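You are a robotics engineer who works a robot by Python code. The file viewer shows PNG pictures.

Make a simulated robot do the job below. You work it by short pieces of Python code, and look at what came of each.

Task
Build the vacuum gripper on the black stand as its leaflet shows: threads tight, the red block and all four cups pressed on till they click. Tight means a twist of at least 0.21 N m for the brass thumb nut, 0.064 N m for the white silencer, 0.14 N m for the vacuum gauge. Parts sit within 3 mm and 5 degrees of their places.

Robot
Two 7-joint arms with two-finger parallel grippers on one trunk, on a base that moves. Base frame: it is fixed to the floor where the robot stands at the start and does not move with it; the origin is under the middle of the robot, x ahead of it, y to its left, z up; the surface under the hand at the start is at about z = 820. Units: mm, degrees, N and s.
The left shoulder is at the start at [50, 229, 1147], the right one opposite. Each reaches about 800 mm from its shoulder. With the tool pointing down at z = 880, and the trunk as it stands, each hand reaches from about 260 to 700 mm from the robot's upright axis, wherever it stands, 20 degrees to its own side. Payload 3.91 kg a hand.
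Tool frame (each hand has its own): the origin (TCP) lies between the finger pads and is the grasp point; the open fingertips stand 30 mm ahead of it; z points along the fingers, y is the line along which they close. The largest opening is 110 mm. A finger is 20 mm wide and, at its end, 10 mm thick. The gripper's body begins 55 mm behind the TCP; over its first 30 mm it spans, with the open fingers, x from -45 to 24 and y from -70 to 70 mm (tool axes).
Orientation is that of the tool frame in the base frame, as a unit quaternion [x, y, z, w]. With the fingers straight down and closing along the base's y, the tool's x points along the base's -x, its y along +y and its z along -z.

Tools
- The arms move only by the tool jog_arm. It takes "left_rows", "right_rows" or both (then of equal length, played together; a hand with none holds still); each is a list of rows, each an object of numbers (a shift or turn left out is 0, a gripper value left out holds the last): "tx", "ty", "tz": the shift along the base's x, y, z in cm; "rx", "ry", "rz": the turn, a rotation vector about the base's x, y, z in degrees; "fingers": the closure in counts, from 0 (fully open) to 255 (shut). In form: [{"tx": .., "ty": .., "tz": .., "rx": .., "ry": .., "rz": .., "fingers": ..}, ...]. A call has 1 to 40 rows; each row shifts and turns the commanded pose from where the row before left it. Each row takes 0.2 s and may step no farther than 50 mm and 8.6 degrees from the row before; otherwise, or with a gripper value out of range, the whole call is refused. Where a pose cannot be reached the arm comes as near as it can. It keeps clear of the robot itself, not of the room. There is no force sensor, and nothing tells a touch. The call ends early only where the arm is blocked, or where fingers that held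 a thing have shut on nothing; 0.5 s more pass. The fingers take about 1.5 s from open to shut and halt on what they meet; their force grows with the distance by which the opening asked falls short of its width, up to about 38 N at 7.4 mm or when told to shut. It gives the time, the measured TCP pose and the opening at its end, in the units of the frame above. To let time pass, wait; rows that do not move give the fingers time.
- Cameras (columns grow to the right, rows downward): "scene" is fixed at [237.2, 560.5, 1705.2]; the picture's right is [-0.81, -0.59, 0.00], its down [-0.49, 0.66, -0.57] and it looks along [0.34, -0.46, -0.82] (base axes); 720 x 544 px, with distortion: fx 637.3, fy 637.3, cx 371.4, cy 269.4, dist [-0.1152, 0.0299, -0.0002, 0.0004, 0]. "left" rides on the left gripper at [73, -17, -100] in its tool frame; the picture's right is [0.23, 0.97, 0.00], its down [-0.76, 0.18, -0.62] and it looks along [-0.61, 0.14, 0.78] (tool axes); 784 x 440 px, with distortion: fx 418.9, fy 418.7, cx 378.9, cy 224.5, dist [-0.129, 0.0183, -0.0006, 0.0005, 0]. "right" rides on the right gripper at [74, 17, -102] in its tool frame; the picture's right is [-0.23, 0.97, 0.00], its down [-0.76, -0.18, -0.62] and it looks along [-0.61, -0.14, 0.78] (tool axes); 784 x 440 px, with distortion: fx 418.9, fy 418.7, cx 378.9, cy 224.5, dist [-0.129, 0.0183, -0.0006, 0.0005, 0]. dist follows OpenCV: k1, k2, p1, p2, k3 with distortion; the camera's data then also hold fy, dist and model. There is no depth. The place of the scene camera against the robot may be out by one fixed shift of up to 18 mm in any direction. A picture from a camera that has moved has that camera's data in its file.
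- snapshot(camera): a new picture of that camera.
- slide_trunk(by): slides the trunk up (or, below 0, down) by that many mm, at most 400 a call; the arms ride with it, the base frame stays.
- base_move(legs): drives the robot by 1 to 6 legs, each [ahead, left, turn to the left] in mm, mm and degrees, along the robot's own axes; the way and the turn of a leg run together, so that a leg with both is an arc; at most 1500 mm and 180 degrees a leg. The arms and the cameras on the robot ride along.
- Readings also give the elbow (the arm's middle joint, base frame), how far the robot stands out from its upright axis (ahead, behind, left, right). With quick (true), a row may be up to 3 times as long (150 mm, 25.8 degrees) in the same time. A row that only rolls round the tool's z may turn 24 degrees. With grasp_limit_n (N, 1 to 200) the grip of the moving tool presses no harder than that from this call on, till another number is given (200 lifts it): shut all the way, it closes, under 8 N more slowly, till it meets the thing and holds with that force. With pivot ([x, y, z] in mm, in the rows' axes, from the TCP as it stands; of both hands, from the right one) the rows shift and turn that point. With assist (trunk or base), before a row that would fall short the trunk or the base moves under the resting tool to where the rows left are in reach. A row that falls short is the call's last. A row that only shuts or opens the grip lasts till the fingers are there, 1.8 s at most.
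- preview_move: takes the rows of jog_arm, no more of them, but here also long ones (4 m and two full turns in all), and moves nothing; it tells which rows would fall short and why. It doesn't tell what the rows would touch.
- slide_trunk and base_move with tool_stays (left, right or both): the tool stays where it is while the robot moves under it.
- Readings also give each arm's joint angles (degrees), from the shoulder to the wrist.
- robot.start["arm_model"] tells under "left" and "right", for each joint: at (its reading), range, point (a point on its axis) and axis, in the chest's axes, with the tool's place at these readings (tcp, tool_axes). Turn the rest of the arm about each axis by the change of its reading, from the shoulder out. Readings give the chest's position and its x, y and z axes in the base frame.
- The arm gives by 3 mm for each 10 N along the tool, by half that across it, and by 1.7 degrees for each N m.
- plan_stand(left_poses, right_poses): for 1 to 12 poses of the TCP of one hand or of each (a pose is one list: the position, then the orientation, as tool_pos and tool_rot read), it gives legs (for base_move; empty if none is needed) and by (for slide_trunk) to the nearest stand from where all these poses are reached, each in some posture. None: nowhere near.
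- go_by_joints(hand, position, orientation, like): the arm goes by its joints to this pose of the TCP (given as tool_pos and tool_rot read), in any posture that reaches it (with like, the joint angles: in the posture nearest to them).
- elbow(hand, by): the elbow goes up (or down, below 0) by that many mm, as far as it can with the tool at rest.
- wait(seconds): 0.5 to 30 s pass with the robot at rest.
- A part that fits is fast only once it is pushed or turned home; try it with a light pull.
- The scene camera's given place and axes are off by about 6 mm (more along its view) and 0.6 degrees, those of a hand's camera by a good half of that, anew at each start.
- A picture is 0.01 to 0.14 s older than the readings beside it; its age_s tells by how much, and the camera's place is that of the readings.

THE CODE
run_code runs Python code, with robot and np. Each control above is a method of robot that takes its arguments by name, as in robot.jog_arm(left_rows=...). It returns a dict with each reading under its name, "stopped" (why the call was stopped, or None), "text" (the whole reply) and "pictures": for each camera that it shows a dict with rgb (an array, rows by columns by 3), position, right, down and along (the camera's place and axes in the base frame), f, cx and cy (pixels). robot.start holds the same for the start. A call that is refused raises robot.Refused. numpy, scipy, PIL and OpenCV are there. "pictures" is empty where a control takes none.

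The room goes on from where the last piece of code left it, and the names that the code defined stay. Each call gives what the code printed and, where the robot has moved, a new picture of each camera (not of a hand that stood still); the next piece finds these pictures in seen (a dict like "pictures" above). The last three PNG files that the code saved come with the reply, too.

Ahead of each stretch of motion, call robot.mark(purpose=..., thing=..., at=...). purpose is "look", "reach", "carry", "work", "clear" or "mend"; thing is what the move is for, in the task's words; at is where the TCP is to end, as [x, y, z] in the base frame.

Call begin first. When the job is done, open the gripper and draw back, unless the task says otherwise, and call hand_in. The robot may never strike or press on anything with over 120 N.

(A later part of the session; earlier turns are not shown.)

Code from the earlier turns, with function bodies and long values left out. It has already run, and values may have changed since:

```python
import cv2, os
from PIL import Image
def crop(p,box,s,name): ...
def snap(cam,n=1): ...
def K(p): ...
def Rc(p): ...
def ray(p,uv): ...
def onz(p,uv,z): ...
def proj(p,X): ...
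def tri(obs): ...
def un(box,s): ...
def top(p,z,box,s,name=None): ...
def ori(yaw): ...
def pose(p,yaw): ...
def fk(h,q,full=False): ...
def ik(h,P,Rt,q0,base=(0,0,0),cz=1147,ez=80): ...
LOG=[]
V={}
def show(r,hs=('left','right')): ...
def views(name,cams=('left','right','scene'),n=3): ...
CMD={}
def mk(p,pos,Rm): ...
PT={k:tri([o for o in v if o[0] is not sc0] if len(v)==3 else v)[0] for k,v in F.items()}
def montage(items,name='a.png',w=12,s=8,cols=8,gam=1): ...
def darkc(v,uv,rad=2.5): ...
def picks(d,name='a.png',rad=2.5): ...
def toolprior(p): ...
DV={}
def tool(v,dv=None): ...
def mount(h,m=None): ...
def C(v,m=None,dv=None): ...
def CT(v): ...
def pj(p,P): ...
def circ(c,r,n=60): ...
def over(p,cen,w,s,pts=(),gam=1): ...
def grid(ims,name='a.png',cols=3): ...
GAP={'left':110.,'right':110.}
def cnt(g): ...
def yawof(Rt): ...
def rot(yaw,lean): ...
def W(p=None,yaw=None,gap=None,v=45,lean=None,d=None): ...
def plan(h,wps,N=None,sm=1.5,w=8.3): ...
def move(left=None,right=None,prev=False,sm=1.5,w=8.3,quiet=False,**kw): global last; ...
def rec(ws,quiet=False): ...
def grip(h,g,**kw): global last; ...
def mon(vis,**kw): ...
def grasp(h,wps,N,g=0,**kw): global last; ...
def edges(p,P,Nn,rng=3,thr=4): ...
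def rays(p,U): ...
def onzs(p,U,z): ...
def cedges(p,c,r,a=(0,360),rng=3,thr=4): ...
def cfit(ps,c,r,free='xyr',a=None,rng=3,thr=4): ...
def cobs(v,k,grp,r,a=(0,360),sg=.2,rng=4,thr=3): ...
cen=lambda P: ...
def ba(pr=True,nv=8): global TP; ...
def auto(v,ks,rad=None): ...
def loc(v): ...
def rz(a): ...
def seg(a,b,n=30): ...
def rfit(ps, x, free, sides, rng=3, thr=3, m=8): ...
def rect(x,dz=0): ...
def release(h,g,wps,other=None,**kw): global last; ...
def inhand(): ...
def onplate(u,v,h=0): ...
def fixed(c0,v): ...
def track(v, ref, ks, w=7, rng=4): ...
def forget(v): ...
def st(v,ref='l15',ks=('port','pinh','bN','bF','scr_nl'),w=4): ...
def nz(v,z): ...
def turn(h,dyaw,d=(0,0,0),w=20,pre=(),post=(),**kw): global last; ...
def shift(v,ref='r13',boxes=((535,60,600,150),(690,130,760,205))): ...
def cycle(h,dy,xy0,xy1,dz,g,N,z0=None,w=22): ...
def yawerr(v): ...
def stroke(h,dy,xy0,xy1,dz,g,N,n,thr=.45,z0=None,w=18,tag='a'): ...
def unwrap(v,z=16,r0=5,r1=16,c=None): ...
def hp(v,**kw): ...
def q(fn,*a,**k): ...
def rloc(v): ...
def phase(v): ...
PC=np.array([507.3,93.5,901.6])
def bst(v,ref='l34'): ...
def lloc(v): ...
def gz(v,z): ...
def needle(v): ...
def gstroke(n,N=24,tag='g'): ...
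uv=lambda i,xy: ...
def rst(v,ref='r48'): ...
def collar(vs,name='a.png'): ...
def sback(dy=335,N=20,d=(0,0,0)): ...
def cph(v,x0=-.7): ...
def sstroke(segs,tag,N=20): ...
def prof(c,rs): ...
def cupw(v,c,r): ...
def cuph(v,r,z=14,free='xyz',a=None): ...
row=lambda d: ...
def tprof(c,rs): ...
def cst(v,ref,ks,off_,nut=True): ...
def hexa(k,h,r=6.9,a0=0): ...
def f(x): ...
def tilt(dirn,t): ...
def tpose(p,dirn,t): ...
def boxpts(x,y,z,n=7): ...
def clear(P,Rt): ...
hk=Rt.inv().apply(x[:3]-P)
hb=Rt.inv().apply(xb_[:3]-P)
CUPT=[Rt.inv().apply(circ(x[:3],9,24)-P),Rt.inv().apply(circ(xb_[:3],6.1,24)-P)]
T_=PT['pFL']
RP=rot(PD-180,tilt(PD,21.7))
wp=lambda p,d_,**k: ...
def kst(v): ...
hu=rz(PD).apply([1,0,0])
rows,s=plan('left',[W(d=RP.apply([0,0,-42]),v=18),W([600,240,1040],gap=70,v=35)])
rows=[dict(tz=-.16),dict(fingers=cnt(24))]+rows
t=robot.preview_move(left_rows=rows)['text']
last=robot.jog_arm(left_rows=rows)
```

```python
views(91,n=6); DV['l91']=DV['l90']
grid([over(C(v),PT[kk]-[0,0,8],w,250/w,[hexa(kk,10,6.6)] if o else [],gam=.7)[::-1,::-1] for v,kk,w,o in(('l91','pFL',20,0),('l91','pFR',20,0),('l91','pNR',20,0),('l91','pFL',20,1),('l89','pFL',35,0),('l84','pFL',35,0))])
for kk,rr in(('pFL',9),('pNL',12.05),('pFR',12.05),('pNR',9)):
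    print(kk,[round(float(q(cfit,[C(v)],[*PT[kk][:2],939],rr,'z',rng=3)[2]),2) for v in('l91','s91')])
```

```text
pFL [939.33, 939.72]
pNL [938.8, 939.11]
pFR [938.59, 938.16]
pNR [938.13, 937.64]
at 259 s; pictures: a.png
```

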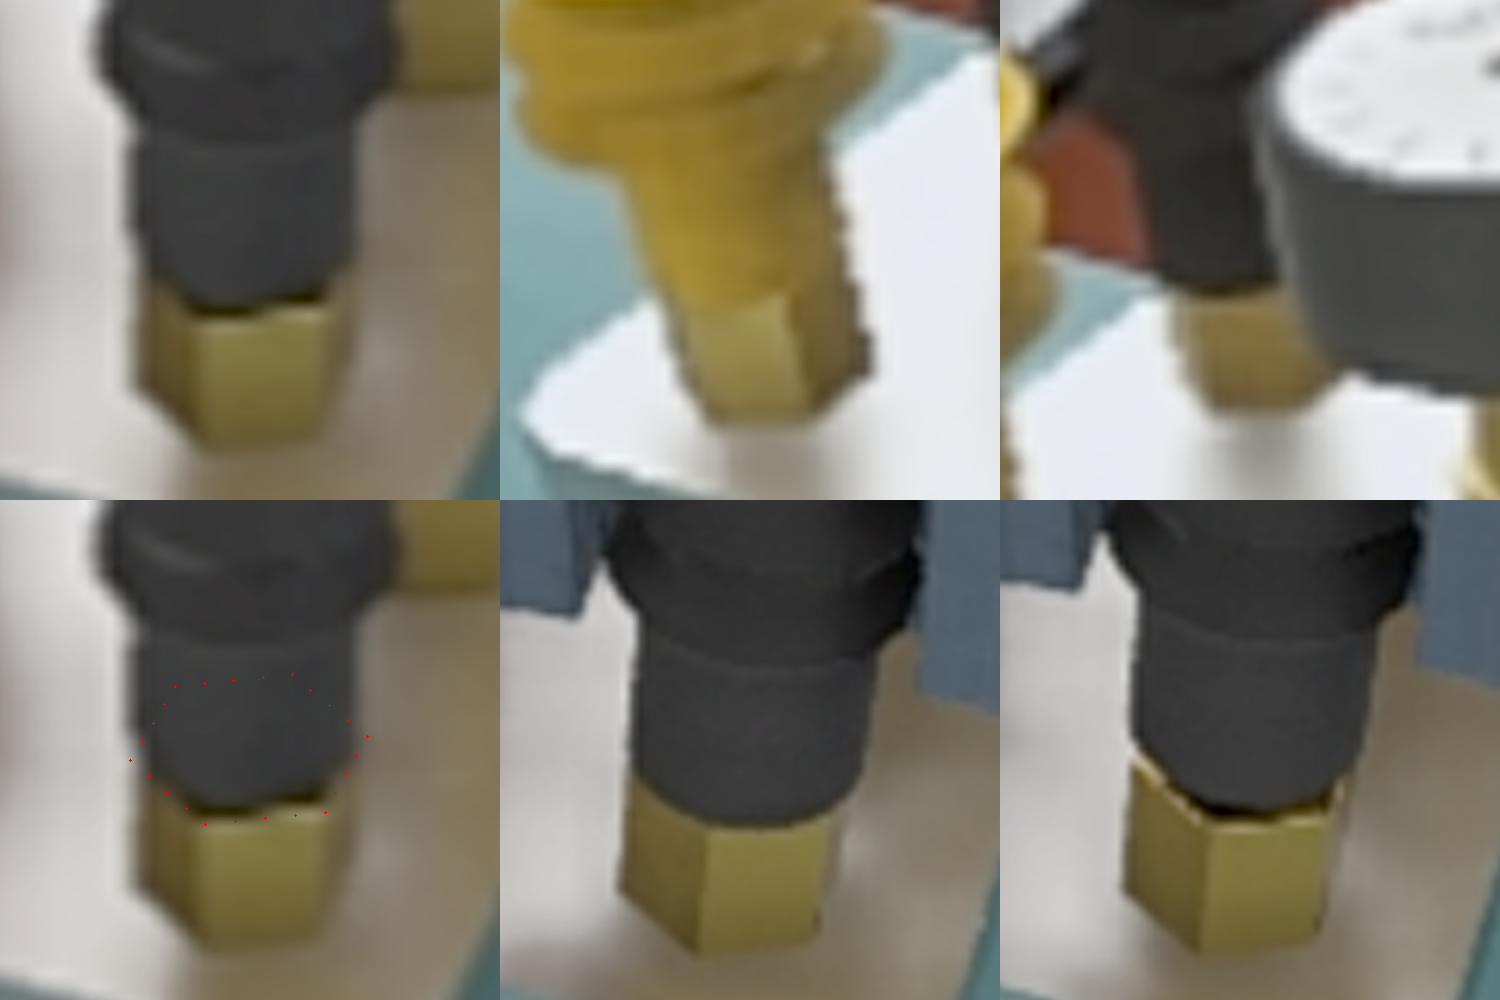

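```python
q(auto,'r91',['scr_nr','scr_nl']); q(loc,'r91'); forget('r91')
i0=over(C('r91'),PT['pNL']-[0,0,5],20,12.5,gam=.7)
robot.mark(purpose='mend',thing='black cup',at=[514,177,953])
tg=np.array([T_[0]-.6,T_[1]-.8,978.])
move(left=[W([tg[0]+4,tg[1]+8,1012],yaw=-158,lean=[0,0],v=35),W([tg[0],tg[1],995],v=14),W(tg,v=12)])
views(92)
KF=np.array([T_[0],T_[1],939.5])
x=cfit([C('l92')],KF,9,'xyr',rng=6); P,Rt=tool('l92'); print(x[:3]-P,P-CMD['left'][0])
grid([i0,over(C('l92'),KF-[0,0,13],50,5,[circ(x[:3],x[3],24)],gam=.6)],cols=2)
```

```text
left t 261.1 cmd [513.38 176.46 978.  ] -158.0 err [-0.58  1.64 -1.1 ] [ 0.07  0.25 -0.21] gap 70.1 q [97.5, 53.5, -92.6, 133.7, 95.7, -89.4, -63.4] cz 1142.8
circle [513.56 176.92 939.5    8.99] n [76] med 0.04
[ -0.17  -0.38 -37.67] [ 0.35  0.83 -0.83]
at 261 s; pictures: scene, left, a.png
```

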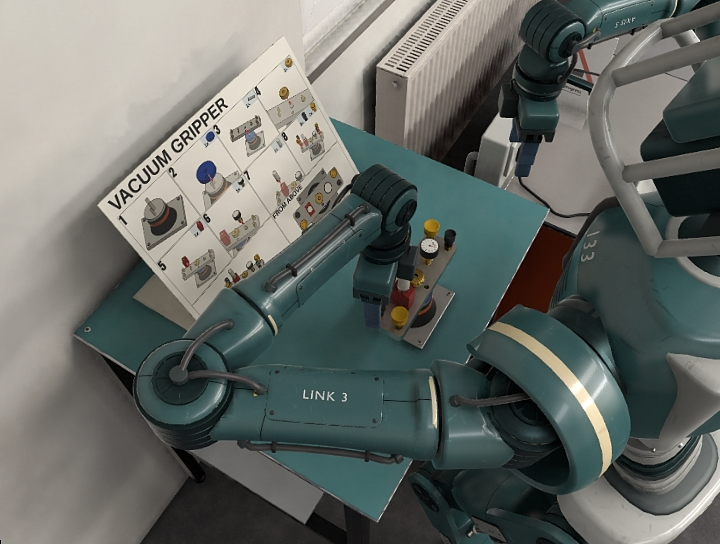

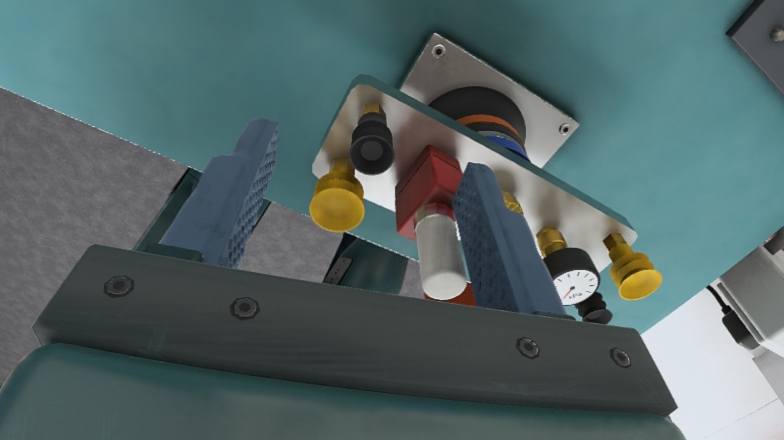

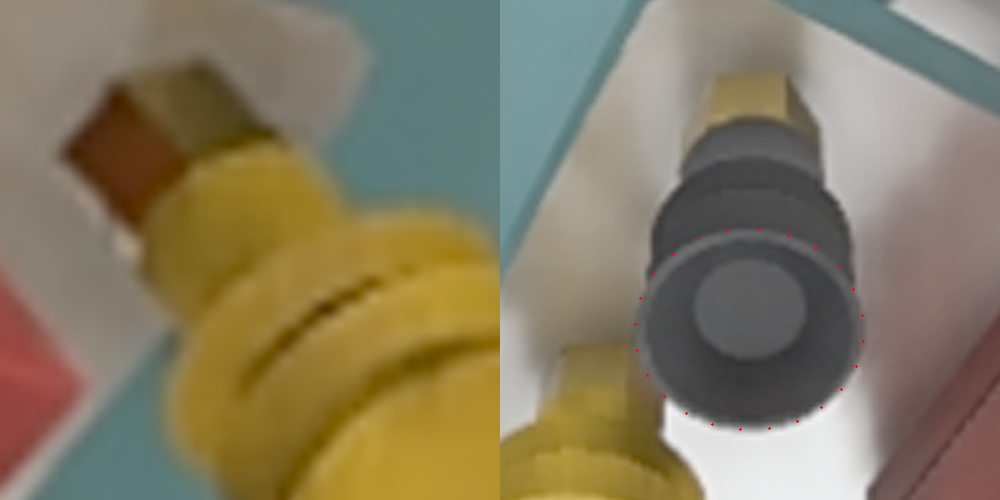

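```python
views(93,('left','scene'))
from PIL import Image
Image.fromarray(cv2.resize(V['l93']['rgb'],None,fx=2,fy=2,interpolation=cv2.INTER_CUBIC)).save('l93.png')
Image.fromarray(V['s93']['rgb']).save('s93.png')
print(last['text'])
print({k:np.round(v,1) for k,v in PT.items()})
```

```text
t: 261.1
left_tool_pos: [512.8, 178.1, 976.9]
left_tool_rot: [0.982, 0.189, -0.002, -0.001]
left_finger_gap: 70.1
left_joint angles: [97.5, 53.5, -92.6, 133.7, 95.7, -89.4, -63.4]
left_elbow: [519.4, 478.8, 1163.8]
right_tool_pos: [465.7, -107.4, 1060.9]
right_tool_rot: [-0.301, 0.954, 0.0, -0.001]
right_finger_gap: 60.1
right_joint angles: [108.1, 38.7, -87.9, 120.7, -70.8, 94.2, -146.6]
right_elbow: [339.8, -377.8, 1223.7]
left joints allow a turn about the tool's z of: [110.0, -230.0]
trunk travel left (down, up): [-363.0, 140.0]
robot x, y, heading: [161.7, 89.9, -14.3]
stands out: [405.0, 295.0, 526.0, 466.0]
chest position: [160.6, 90.7, 1142.8]
chest axes: [[0.9672, -0.2541, 0.0], [0.2541, 0.9672, 0.0], [0.0, 0.0, 1.0]]
{'plate_c': array([533.5, -80.8, 832.7]), 'plate_p': array([ 532.6, -100.9,  832.7]), 'scr_nl': array([460.4, 141.4, 829.5]), 'scr_fl': array([543.9, 150.4, 829.6]), 'scr_nr': array([471.5,  38. , 829.5]), 'red_top': array([468.7, 268.7, 862.4]), 'y1': array([566.3, 272. , 846.7]), 'y2': array([651. , 243.1, 846.7]), 'blue_c': array([638.9, 136.5, 830.7]), 'blue_p': array([657.1, 126.5, 828.6]), 'nut': array([430.8, 339. , 834.3]), 'stud': array([507.7,  94.2, 911.9]), 'pin': array([489. ,  91.4, 894. ]), 'gauge': array([697.1, -76.3, 865.2]), 'sil': array([690.2, -16.9, 867.5]), 'k1': array([ 698.4, -135.3,  846.3]), 'gport': array([574.5, -83.9, 842.9]), 'scr_fr': array([555. ,  47. , 829.6]), 'hscr': array([693.6, -46.6, 829.5]), 'lfl': array([698.2, 335.5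, 824.3]), 'blue2_c': array([641.4,  71.9, 830.7]), 'blue2_p': array([660.8,  63.2, 828.6]), 'flange': array([507.7,  94.2, 875.2]), 'lfr': array([738.5, -82.2, 825.4]), 'lps': array([739.8,  -9. , 838.8]), 'lps2': array([732.7,  62.1, 838.9]), 'pNL': array([482.1, 173.6, 919.4]), 'pFL': array([514. , 177.3, 919.4]), 'pNR': array([500.7,  10.7, 919.4]), 'pFR': array([532.5,  14.2, 919.4]), 'port': array([512.5,  52.9, 913.4]), 'bN': array([495.5, 135.4, 910.4]), 'bF': array([511.4, 137.2, 910.4]), 'pinh': array([488.1,  92.5, 901.3]), 'port2': array([512.1,  52.2, 913.4]), 'bN2': array([494.6, 134.7, 910.4]), 'bF2': array([510.5, 136.7, 910.4]), 'nut2': array([507.8,  94.1, 916.5]), 'rs': array([502.6, 135.5, 944.7]), 'gtop': array([512.1,  52.1, 943.8]), 'cFR': array([532.6,  14.3, 938.8]), 'pinh2': array([487.2,  91.3, 900.6])}
at 261 s; pictures: l93.png, s93.png
```

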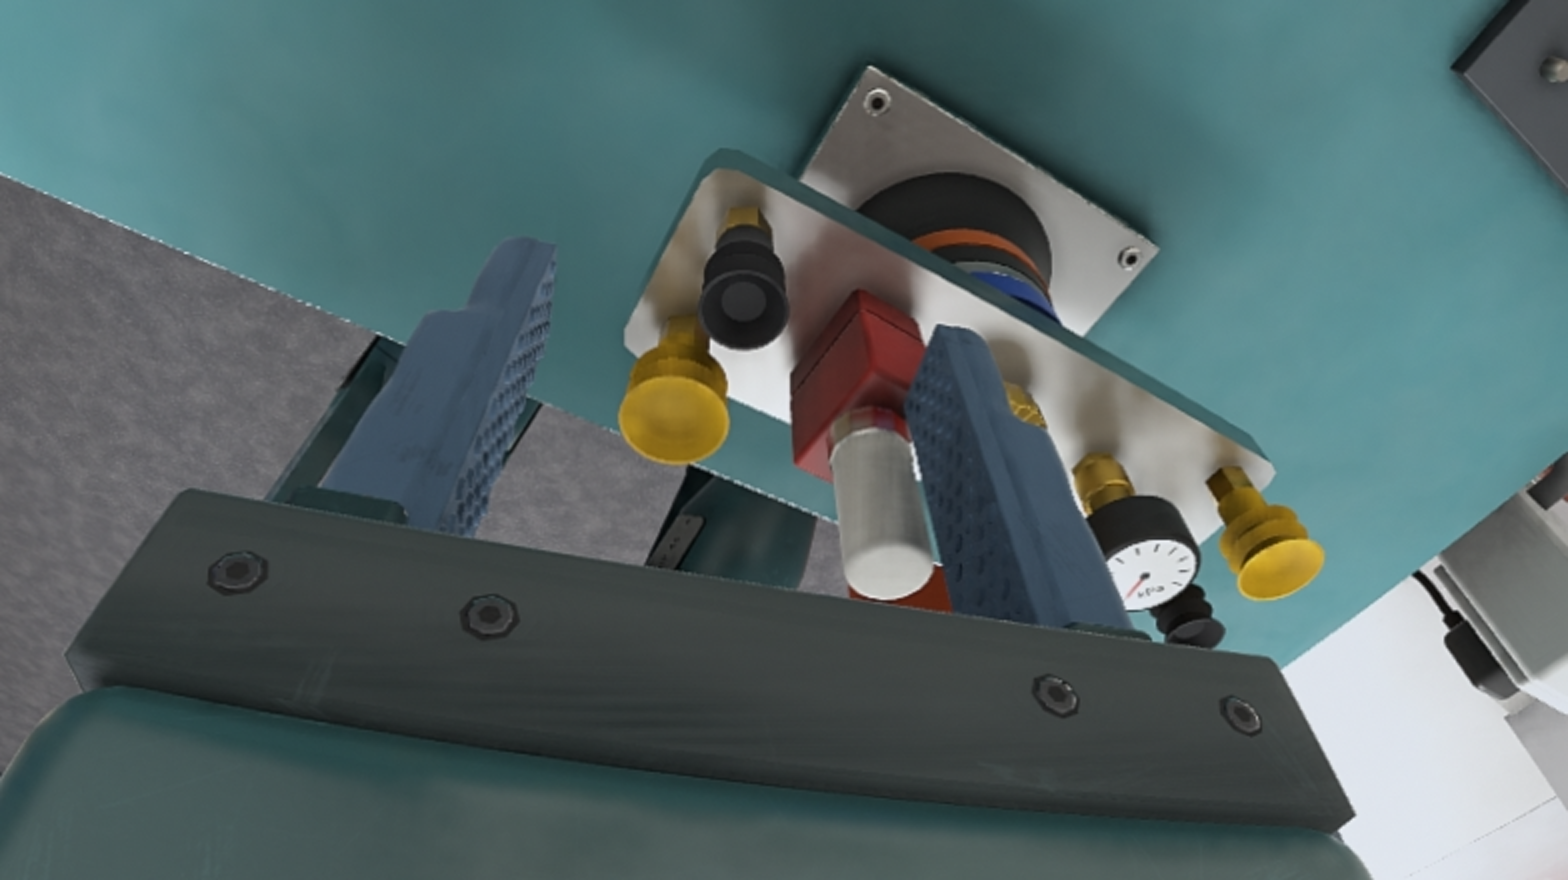

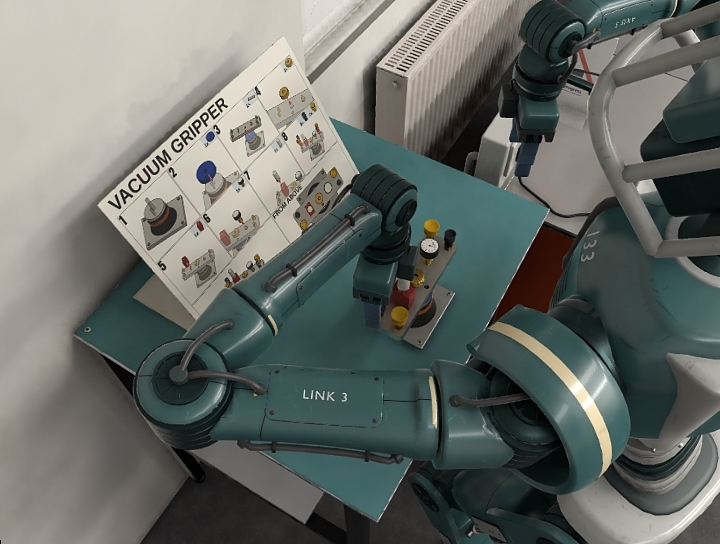

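```python
robot.mark(purpose='mend',thing='black cup',at=[513.3,176.6,954.5])
grip('left',26)
assert last['left_finger_gap']<28
move(left=[W((513.38,176.46,954.5),v=9)])
views(94,('left',))
x=cuph('l94',9,free='xyz'); x2=cuph('l94',9,z=14.2,free='xy')
p=CT('l94')
Image.fromarray(over(p,[0,0,25],110,4,[circ(x[:3],9)],gam=.7)).save('a.png')
```

```text
left t 262.6 cmd [513.38 176.46 978.  ] -158.0 err [-0.48  1.64 -1.2 ] [ 0.09  0.13 -0.21] gap 26.3 q [97.4, 53.5, -92.6, 133.7, 95.7, -89.4, -63.4] cz 1142.8
left t 263.9 cmd [513.38 176.46 954.5 ] -158.0 err [-0.78  0.54 -2.9 ] [ 0.07  0.25 -0.21] gap 26.3 q [94.2, 53.5, -94.7, 134.1, 91.1, -87.3, -63.1] cz 1142.8
circle [ 0.64  1.06 13.41  9.  ] n [76] med 0.2
circle [-0.27  0.61 14.2   9.  ] n [73] med 0.08
at 264 s; pictures: scene, left, a.png
```

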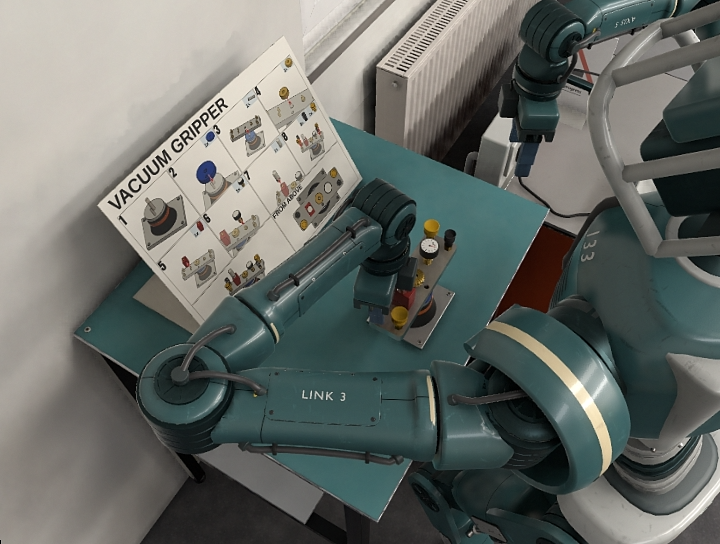

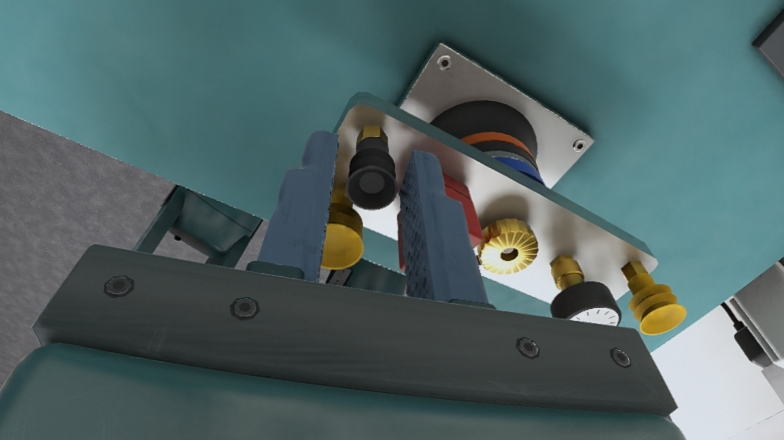

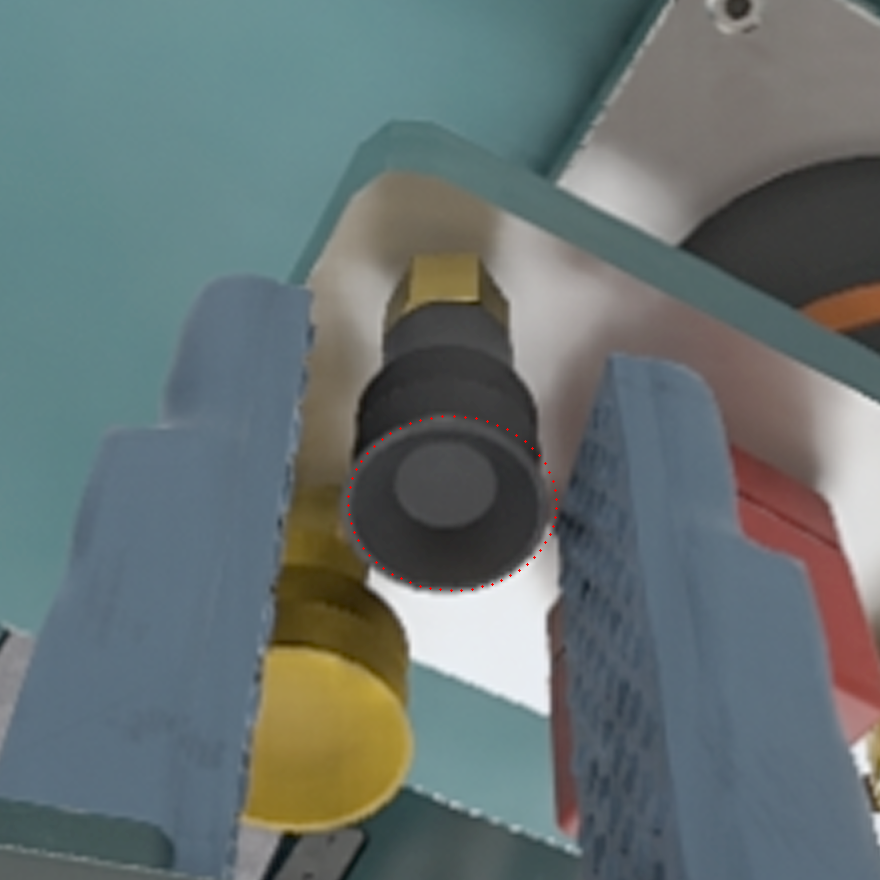

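```python
auto('l94',['scr_fl','scr_fr']); loc('l94')
P,Rt=tool('l94'); print(P, Rt.inv().apply(np.r_[PT['pFL'][:2],939.5]-P))
for z in (12.5,13,13.5,14): 
    x=cfit([CT('l94')],[0,0.5,z],9,'xyr',rng=3)
x=cfit([CT('l94')],[0,0.5,13.5],9,'xyz',rng=3)
Image.fromarray(over(CT('l94'),[0,0,25],70,6,[circ(x[:3],9)],gam=.7)).save('a.png')
```

```text
l94 scr_fl [1.18 0.28]
l94 scr_fr [ 0.56 -0.27]
l94 d [-0.21  0.67  0.44 -0.01  0.   -0.01] res [-0.51 -0.62  0.33  0.78] tool-cmd [-0.09  0.47 -2.33] [ 0.02  0.26 -0.17]
[513.29 176.93 952.17] [ 0.81 -0.03 12.67]
circle [ 0.36  0.7  12.5   8.44] n [82] med 0.1
circle [ 0.52  0.41 13.    9.01] n [83] med 0.05
circle [ 0.19  0.47 13.5   9.05] n [83] med 0.06
circle [-0.13  0.55 14.    9.09] n [83] med 0.06
circle [ 0.63  0.39 12.83  9.  ] n [83] med 0.05
at 264 s; pictures: a.png
```

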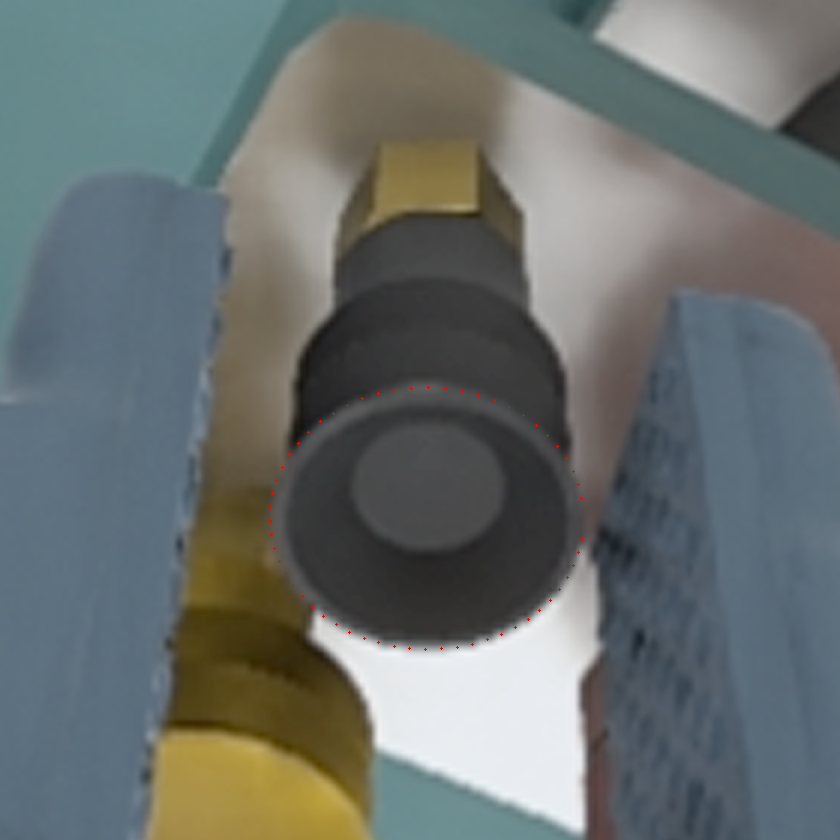

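```python
grasp('left',None,32)
views(95,('left',))
x=cfit([CT('l95')],[0.6,0.3,12.9],9,'xyz',rng=3)
auto('l95',['scr_fl','scr_fr']); loc('l95')
robot.mark(purpose='mend',thing='black cup',at=[513.4,176.5,965.0])
move(left=[W(d=(0,0,10.5),v=5)])
views(96,('left',))
x=cfit([CT('l96')],x[:3],9,'xyz',rng=3)
auto('l96',['scr_fl','scr_fr']); loc('l96')
P,Rt=tool('l96'); off=x[:3]+[0,0,27.5]; print('bottom - tip',P+Rt.apply(off)-PT['pFL'])
grid([over(CT(v),[0,0,30],70,5,[],gam=.6) for v in ('l95','l96')],'a.png',2)
```

```text
left t 264.9 cmd [513.38 176.46 954.5 ] -158.0 err [-0.78  0.64 -2.9 ] [ 0.07  0.25 -0.21] gap 16.4 q [94.2, 53.5, -94.7, 134.1, 91.1, -87.3, -63.1] cz 1142.8
circle [ 0.58 -0.17 12.86  9.  ] n [71] med 0.08
l95 scr_fl [1.18 0.26]
l95 scr_fr [ 0.56 -0.32]
l95 d [-0.22  0.68  0.46 -0.01  0.   -0.01] res [-0.51 -0.67  0.32  0.84] tool-cmd [-0.09  0.56 -2.3 ] [ 0.01  0.26 -0.17]
left t 266.0 cmd [513.38 176.46 965.  ] -158.0 err [ 0.82  0.94 -1.6 ] [ 0.07  0.25 -0.21] gap 16.4 q [95.5, 53.5, -93.4, 133.8, 93.2, -88.5, -63.3] cz 1142.8
circle [ 0.67 -0.16 12.75  9.  ] n [67] med 0.1
l96 scr_fl [-0.27  0.15]
l96 scr_fr [-0.14 -0.01]
l96 d [ 0.12 -0.06 -0.01 -0.   -0.   -0.01] res [ 0.18 -0.24 -0.16  0.24] tool-cmd [ 1.01  0.51 -0.68] [-0.    0.24 -0.17]
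bottom - tip [0.8  0.11 4.64]
at 266 s; pictures: scene, left, a.png
```

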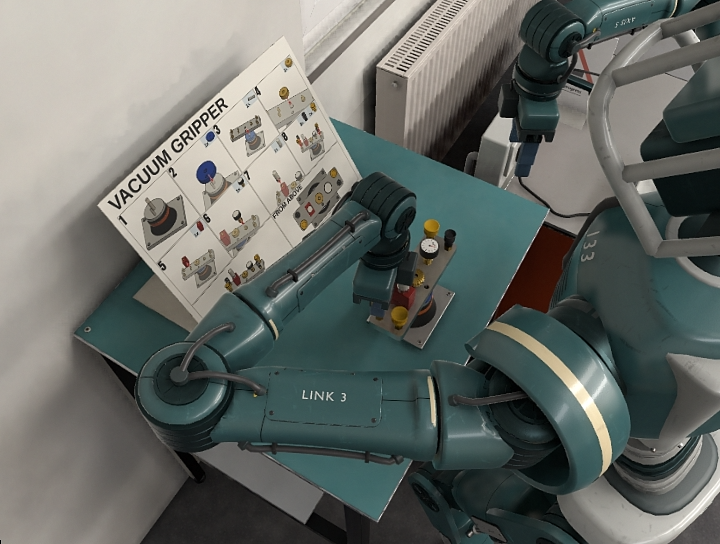

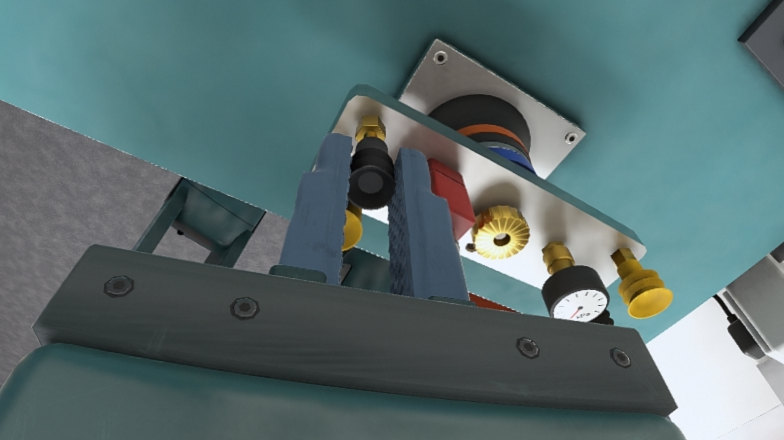

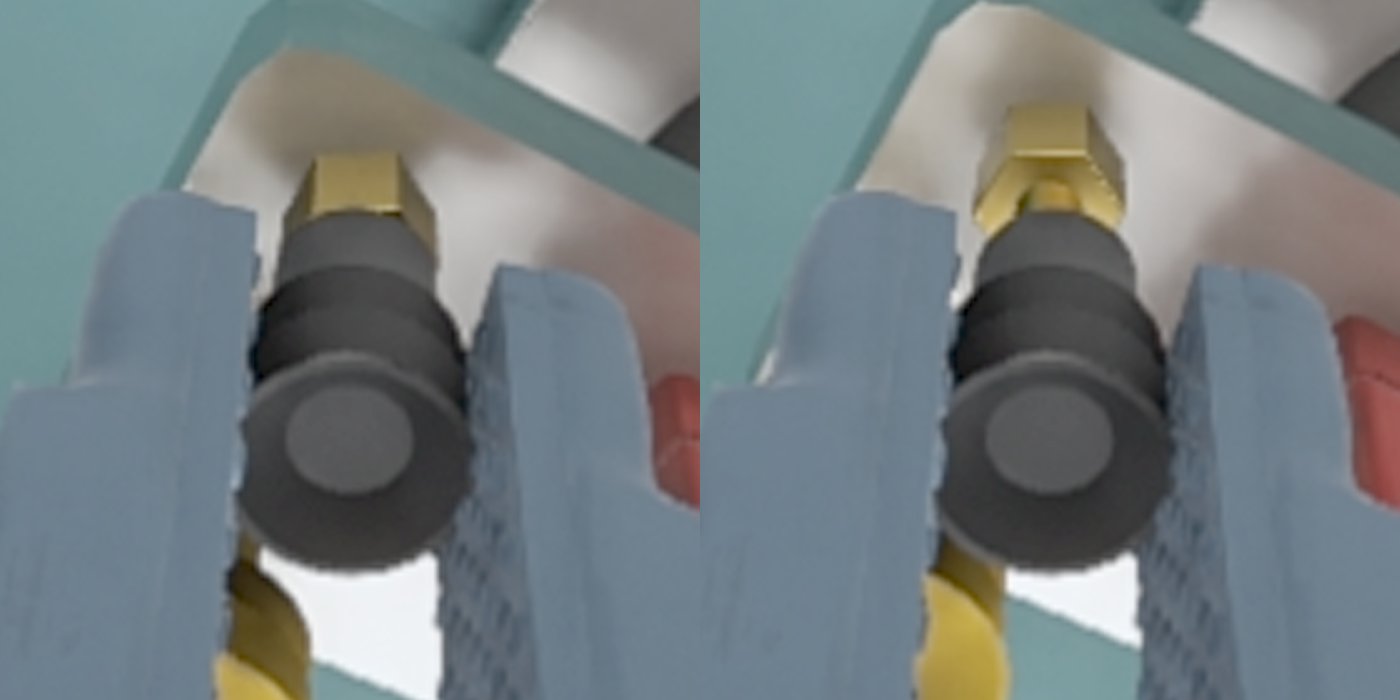

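```python
robot.mark(purpose='mend',thing='black cup',at=[513.4,176.5,957.5])
move(left=[W(d=(0,0,-7.5),v=3)])
def st_(n):
    global x
    views(n,('left',)); v='l%d'%n
    x=cfit([CT(v)],x[:3],9,'xyz',rng=3)
    q(auto,v,['scr_fl','scr_fr']); loc(v)
    P,Rt=tool(v); print('tool',P,'bottom - tip',P+Rt.apply(off)-PT['pFL'],'top',P+Rt.apply(x[:3]))
st_(97)
grid([over(CT(v),[0,0,30],70,5,[],gam=.6) for v in ('l95','l97')],'a.png',2)
```

```text
left t 267.0 cmd [513.38 176.46 957.5 ] -158.0 err [-0.08  2.84 -0.6 ] [ 0.07  0.25 -0.21] gap 16.4 q [94.5, 53.6, -94.0, 134.0, 91.9, -87.9, -63.3] cz 1142.8
circle [ 0.86 -0.26 12.44  9.  ] n [72] med 0.11
l97 d [-0.37 -0.68  0.08 -0.01  0.01 -0.03] res [ 0.45 -0.03 -0.41  0.29] tool-cmd [ 0.39  0.97 -0.26] [ 0.01  0.22 -0.2 ]
tool [513.77 177.43 957.24] bottom - tip [ 0.19  0.57 -2.44] top [514.42 178.   944.8 ]
at 267 s; pictures: scene, left, a.png
```

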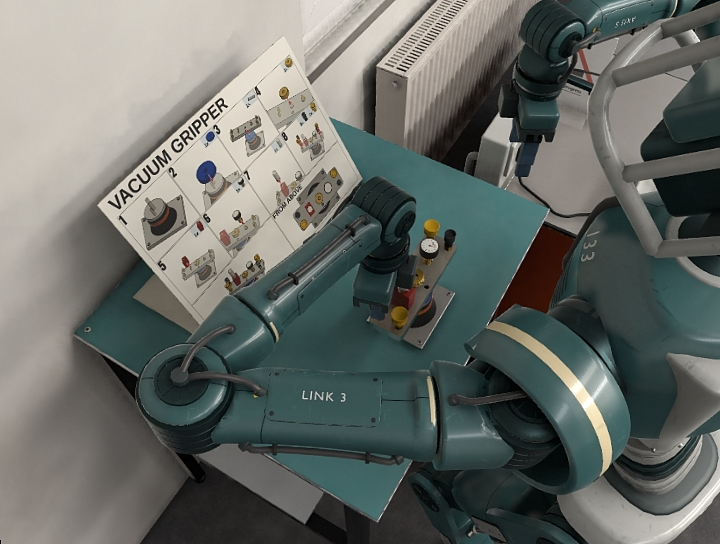

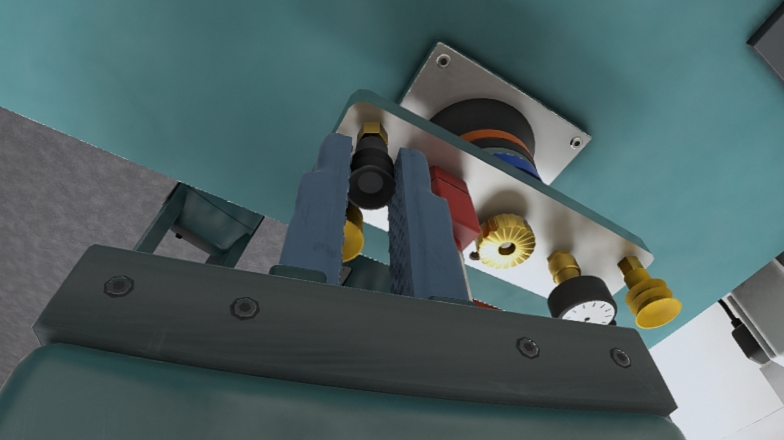

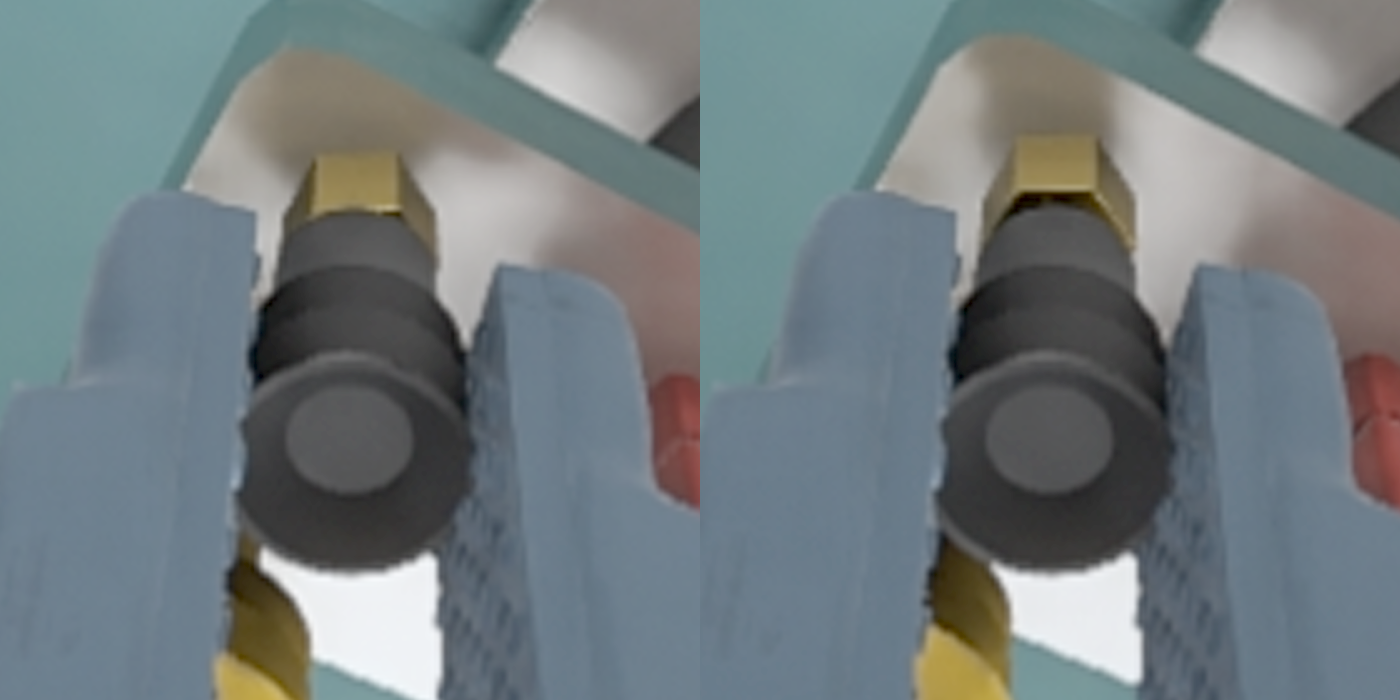

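```python
robot.mark(purpose='work',thing='black cup',at=[513.3,176.5,950.8])
move(left=[W(d=(-0.1,-0.1,-13),v=3.5)])
st_(98)
grid([over(CT(v),[0,0,30],70,5,[],gam=.6) for v in ('l95','l98')],'a.png',2)
```

```text
left t 268.4 cmd [513.28 176.36 944.5 ] -158.0 err [0.22 2.04 7.1 ] [-0.02  0.11 -0.21] gap 16.4 q [93.5, 53.6, -94.4, 133.8, 90.6, -87.3, -63.3] cz 1143.7
circle [ 0.36 -0.08 13.13  9.  ] n [71] med 0.09
l98 d [-0.2   0.   -0.28  0.01  0.01 -0.02] res [ 0.42 -0.2  -0.58  0.21] tool-cmd [0.33 0.83 7.09] [-0.06  0.09 -0.31]
tool [513.61 177.19 951.59] bottom - tip [ 0.13  0.28 -8.09] top [513.89 177.39 938.46]
at 268 s; pictures: scene, left, a.png
```

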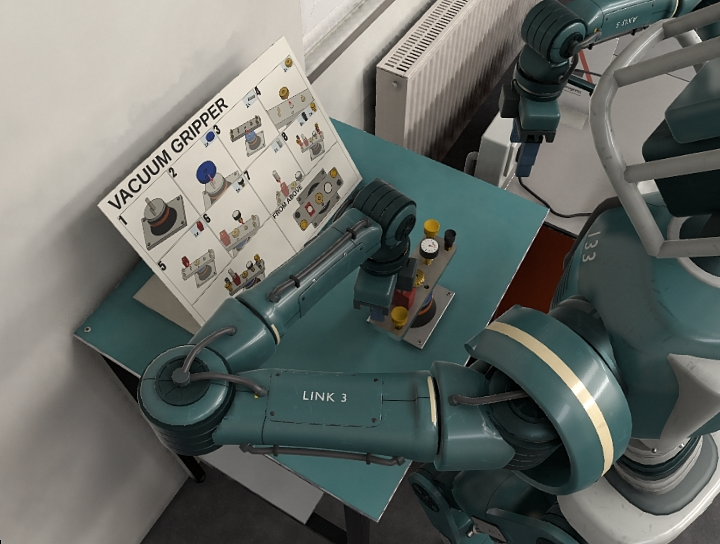

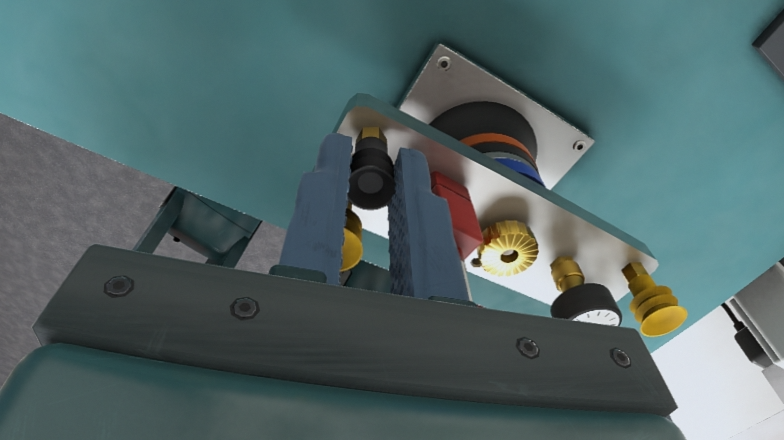

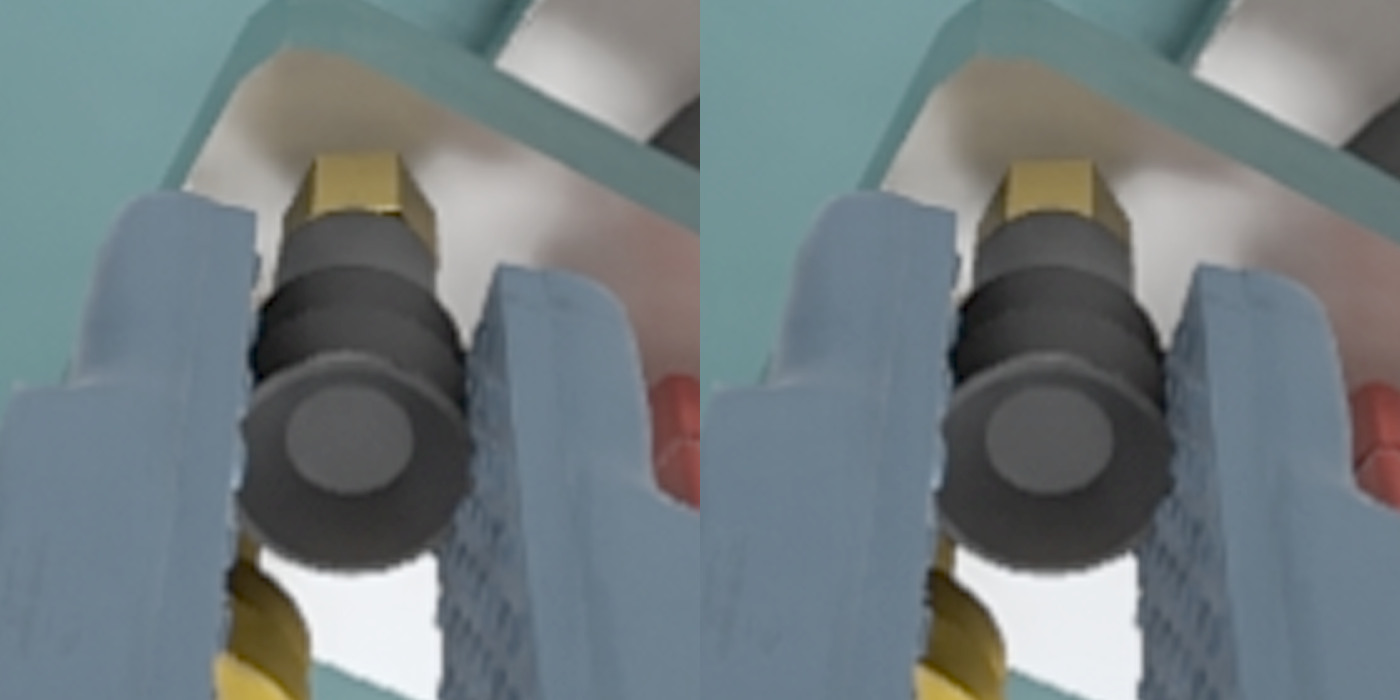

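```python
for L in LOG[-40:]:
    if L[0]=='left': print(L[5]['t'],L[1].round(1),'err',L[3].round(1),L[4].round(2),'gap',L[5]['left_finger_gap'],'chest',L[5]['chest position'])
grid([over(C(v),np.r_[PT['pFL'][:2],909],28,12,[],gam=.6) for v in ('l94','l95','l98')],'a.png',3)
```

```text
208.1 [531.6  16.  944.3] err [-0.2 -1.3  8.5] [-0.21 -0.4   0.04] gap 22.3 chest [128.5, 69.1, 1145.6]
209.2 [531.6  16.  954. ] err [-0.2 -1.3 -1.1] [-0.29 -0.25 -0.11] gap 22.3 chest [129.4, 69.4, 1148.5]
211.4 [605. 135. 995.] err [-0.5 -1.3 -0.8] [-0.25 -0.14 -0.08] gap 40.3 chest [129.3, 68.7, 1146.0]
213.8 [651.  243.1 886. ] err [-0.5  0.2  0.7] [-0.07  0.04  0.09] gap 40.3 chest [130.3, 69.6, 1148.0]
221.4 [651.  244.6 860. ] err [-0.5  0.8 -0.1] [-0.18  0.08  0.09] gap 34.2 chest [129.9, 69.9, 1148.4]
222.6 [650.4 243.6 860. ] err [-0.7  0.1  0.1] [-0.11 -0.07  0.09] gap 22.2 chest [129.9, 70.0, 1148.4]
225.1 [482.5 173.4 966.4] err [-0.6 -0.2 -0. ] [-0.23  0.25  0.21] gap 22.2 chest [128.8, 69.1, 1147.9]
225.8 [482.  173.8 962.5] err [ 1.2 -1.2  0.4] [-0.23  0.25  0.21] gap 22.2 chest [128.8, 69.1, 1147.9]
226.7 [481.2 174.2 957.4] err [0.5 0.1 0.3] [-0.23  0.25  0.21] gap 22.2 chest [128.8, 69.0, 1147.9]
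227.8 [481.2 174.2 945.8] err [0.7 0.1 6.3] [-0.47 -0.03  0.1 ] gap 22.2 chest [129.9, 70.2, 1146.9]
228.6 [481.2 174.2 954.4] err [ 0.7  0.1 -2.3] [-0.57  0.02  0.1 ] gap 22.2 chest [131.1, 69.5, 1146.9]
232.6 [ 600.  390. 1010.] err [-0.3  1.9 -0.4] [ 0.1  -0.05  0.41] gap 31.1 chest [130.7, 69.6, 1147.3]
238.6 [821.5 425.8 925.3] err [-0.9  0.  -2.2] [ 0.29  0.04 -0.27] gap 31.1 chest [159.4, 89.9, 1148.0]
240.3 [850.3 392.8 861.7] err [-1.4  1.5 -1.2] [ 0.28  0.02 -0.32] gap 31.1 chest [159.4, 89.9, 1148.0]
241.4 [849.7 392.4 861.7] err [-0.2  1.7 -2.1] [ 0.28  0.02 -0.32] gap 16.1 chest [159.3, 89.9, 1148.0]
247.3 [520.3 177.5 968.2] err [-1.6  2.  -1.2] [-0.04  0.06  0.17] gap 16.1 chest [159.3, 90.0, 1148.4]
248.2 [520.7 177.5 963.4] err [-1.2  0.4 -1.5] [-0.04  0.06  0.17] gap 16.1 chest [159.4, 89.9, 1148.4]
249.2 [520.  177.9 958.9] err [-0.2  0.8 -0.4] [-0.02  0.06  0.29] gap 16.1 chest [159.2, 89.9, 1148.4]
250.5 [518.9 177.7 947.7] err [0.4 1.1 4.5] [-0.02  0.06  0.29] gap 16.1 chest [159.3, 90.2, 1147.7]
251.6 [520.4 178.  956.1] err [-0.4  0.2 -1. ] [-0.02  0.06  0.29] gap 16.1 chest [160.2, 89.8, 1147.0]
252.5 [520.4 178.  968.1] err [ 0.7  2.  -2.6] [ 0.08 -0.04  0.15] gap 16.1 chest [160.4, 89.8, 1147.1]
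253.6 [519.6 177.3 959.7] err [ 0.5  1.7 -2.2] [0.06 0.18 0.15] gap 16.1 chest [160.2, 89.9, 1147.1]
254.8 [518.7 177.1 946.9] err [-0.5  1.6  5.1] [-0.05  0.17  0.17] gap 16.1 chest [158.6, 90.8, 1145.9]
255.8 [519.4 177.2 955.2] err [-1.2  1.5 -3.1] [-0.05  0.17  0.17] gap 16.1 chest [161.0, 90.0, 1147.1]
256.3 [519.4 177.2 955.7] err [-1.2  1.5 -3.6] [0.2  0.08 0.24] gap 16.1 chest [161.2, 90.0, 1147.3]
259.0 [ 600.  240. 1040.] err [ 0.8  1.5 -1. ] [-0.11  0.05 -0.16] gap 70.1 chest [160.2, 90.1, 1141.7]
261.1 [513.4 176.5 978. ] err [-0.6  1.6 -1.1] [ 0.07  0.25 -0.21] gap 70.1 chest [160.6, 90.7, 1142.8]
262.6 [513.4 176.5 978. ] err [-0.5  1.6 -1.2] [ 0.09  0.13 -0.21] gap 26.3 chest [160.6, 90.7, 1142.8]
263.9 [513.4 176.5 954.5] err [-0.8  0.5 -2.9] [ 0.07  0.25 -0.21] gap 26.3 chest [160.7, 90.7, 1142.8]
264.9 [513.4 176.5 954.5] err [-0.8  0.6 -2.9] [ 0.07  0.25 -0.21] gap 16.4 chest [160.6, 90.7, 1142.8]
266.0 [513.4 176.5 965. ] err [ 0.8  0.9 -1.6] [ 0.07  0.25 -0.21] gap 16.4 chest [160.6, 90.7, 1142.8]
267.0 [513.4 176.5 957.5] err [-0.1  2.8 -0.6] [ 0.07  0.25 -0.21] gap 16.4 chest [160.5, 90.7, 1142.8]
268.4 [513.3 176.4 944.5] err [0.2 2.  7.1] [-0.02  0.11 -0.21] gap 16.4 chest [159.0, 89.8, 1143.7]
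at 268 s; pictures: none, as the robot has not moved
```

```python
grid([over(C(v),np.r_[PT['pFL'][:2],909],24,10,[],gam=.6) for v in ('l94','l95','l98')],'b.png',3)
```

```text
at 268 s; pictures: b.png
```

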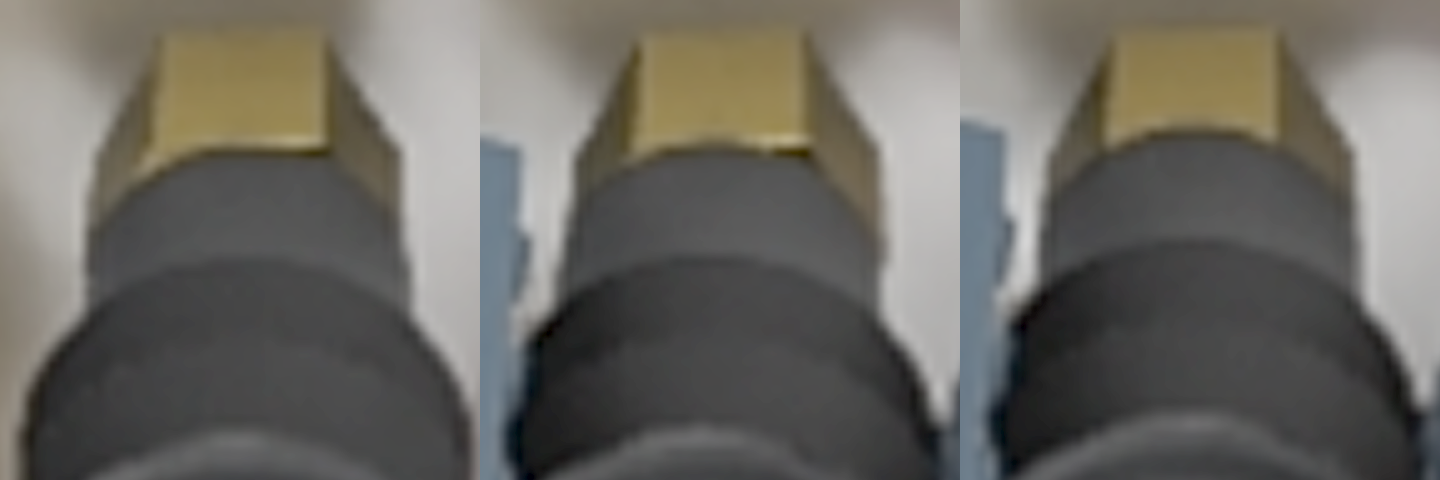

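```python
robot.mark(purpose='work',thing='black cup',at=[513.3,176.5,952.0])
move(left=[W(d=(0,0,9.3),v=2.5)],sm=2)
st_(99)
grid([over(C(v),np.r_[PT['pFL'][:2],909],24,10,[],gam=.6) for v in ('l95','l98','l99')],'c.png',3)
```

```text
left t 269.7 cmd [513.28 176.36 953.8 ] -158.0 err [ 0.22  2.04 -2.2 ] [-0.04  0.22 -0.21] gap 16.4 q [93.6, 53.6, -94.2, 134.1, 90.7, -87.5, -63.0] cz 1142.0
circle [ 0.56 -0.15 12.79  9.  ] n [69] med 0.12
l99 d [-0.04 -0.11 -0.31  0.01  0.   -0.01] res [ 0.43 -0.04 -0.5  -0.  ] tool-cmd [ 0.44  0.77 -2.2 ] [-0.1   0.15 -0.27]
tool [513.72 177.13 951.6 ] bottom - tip [ 0.2   0.19 -8.08] top [514.16 177.46 938.81]
at 270 s; pictures: scene, c.png
```

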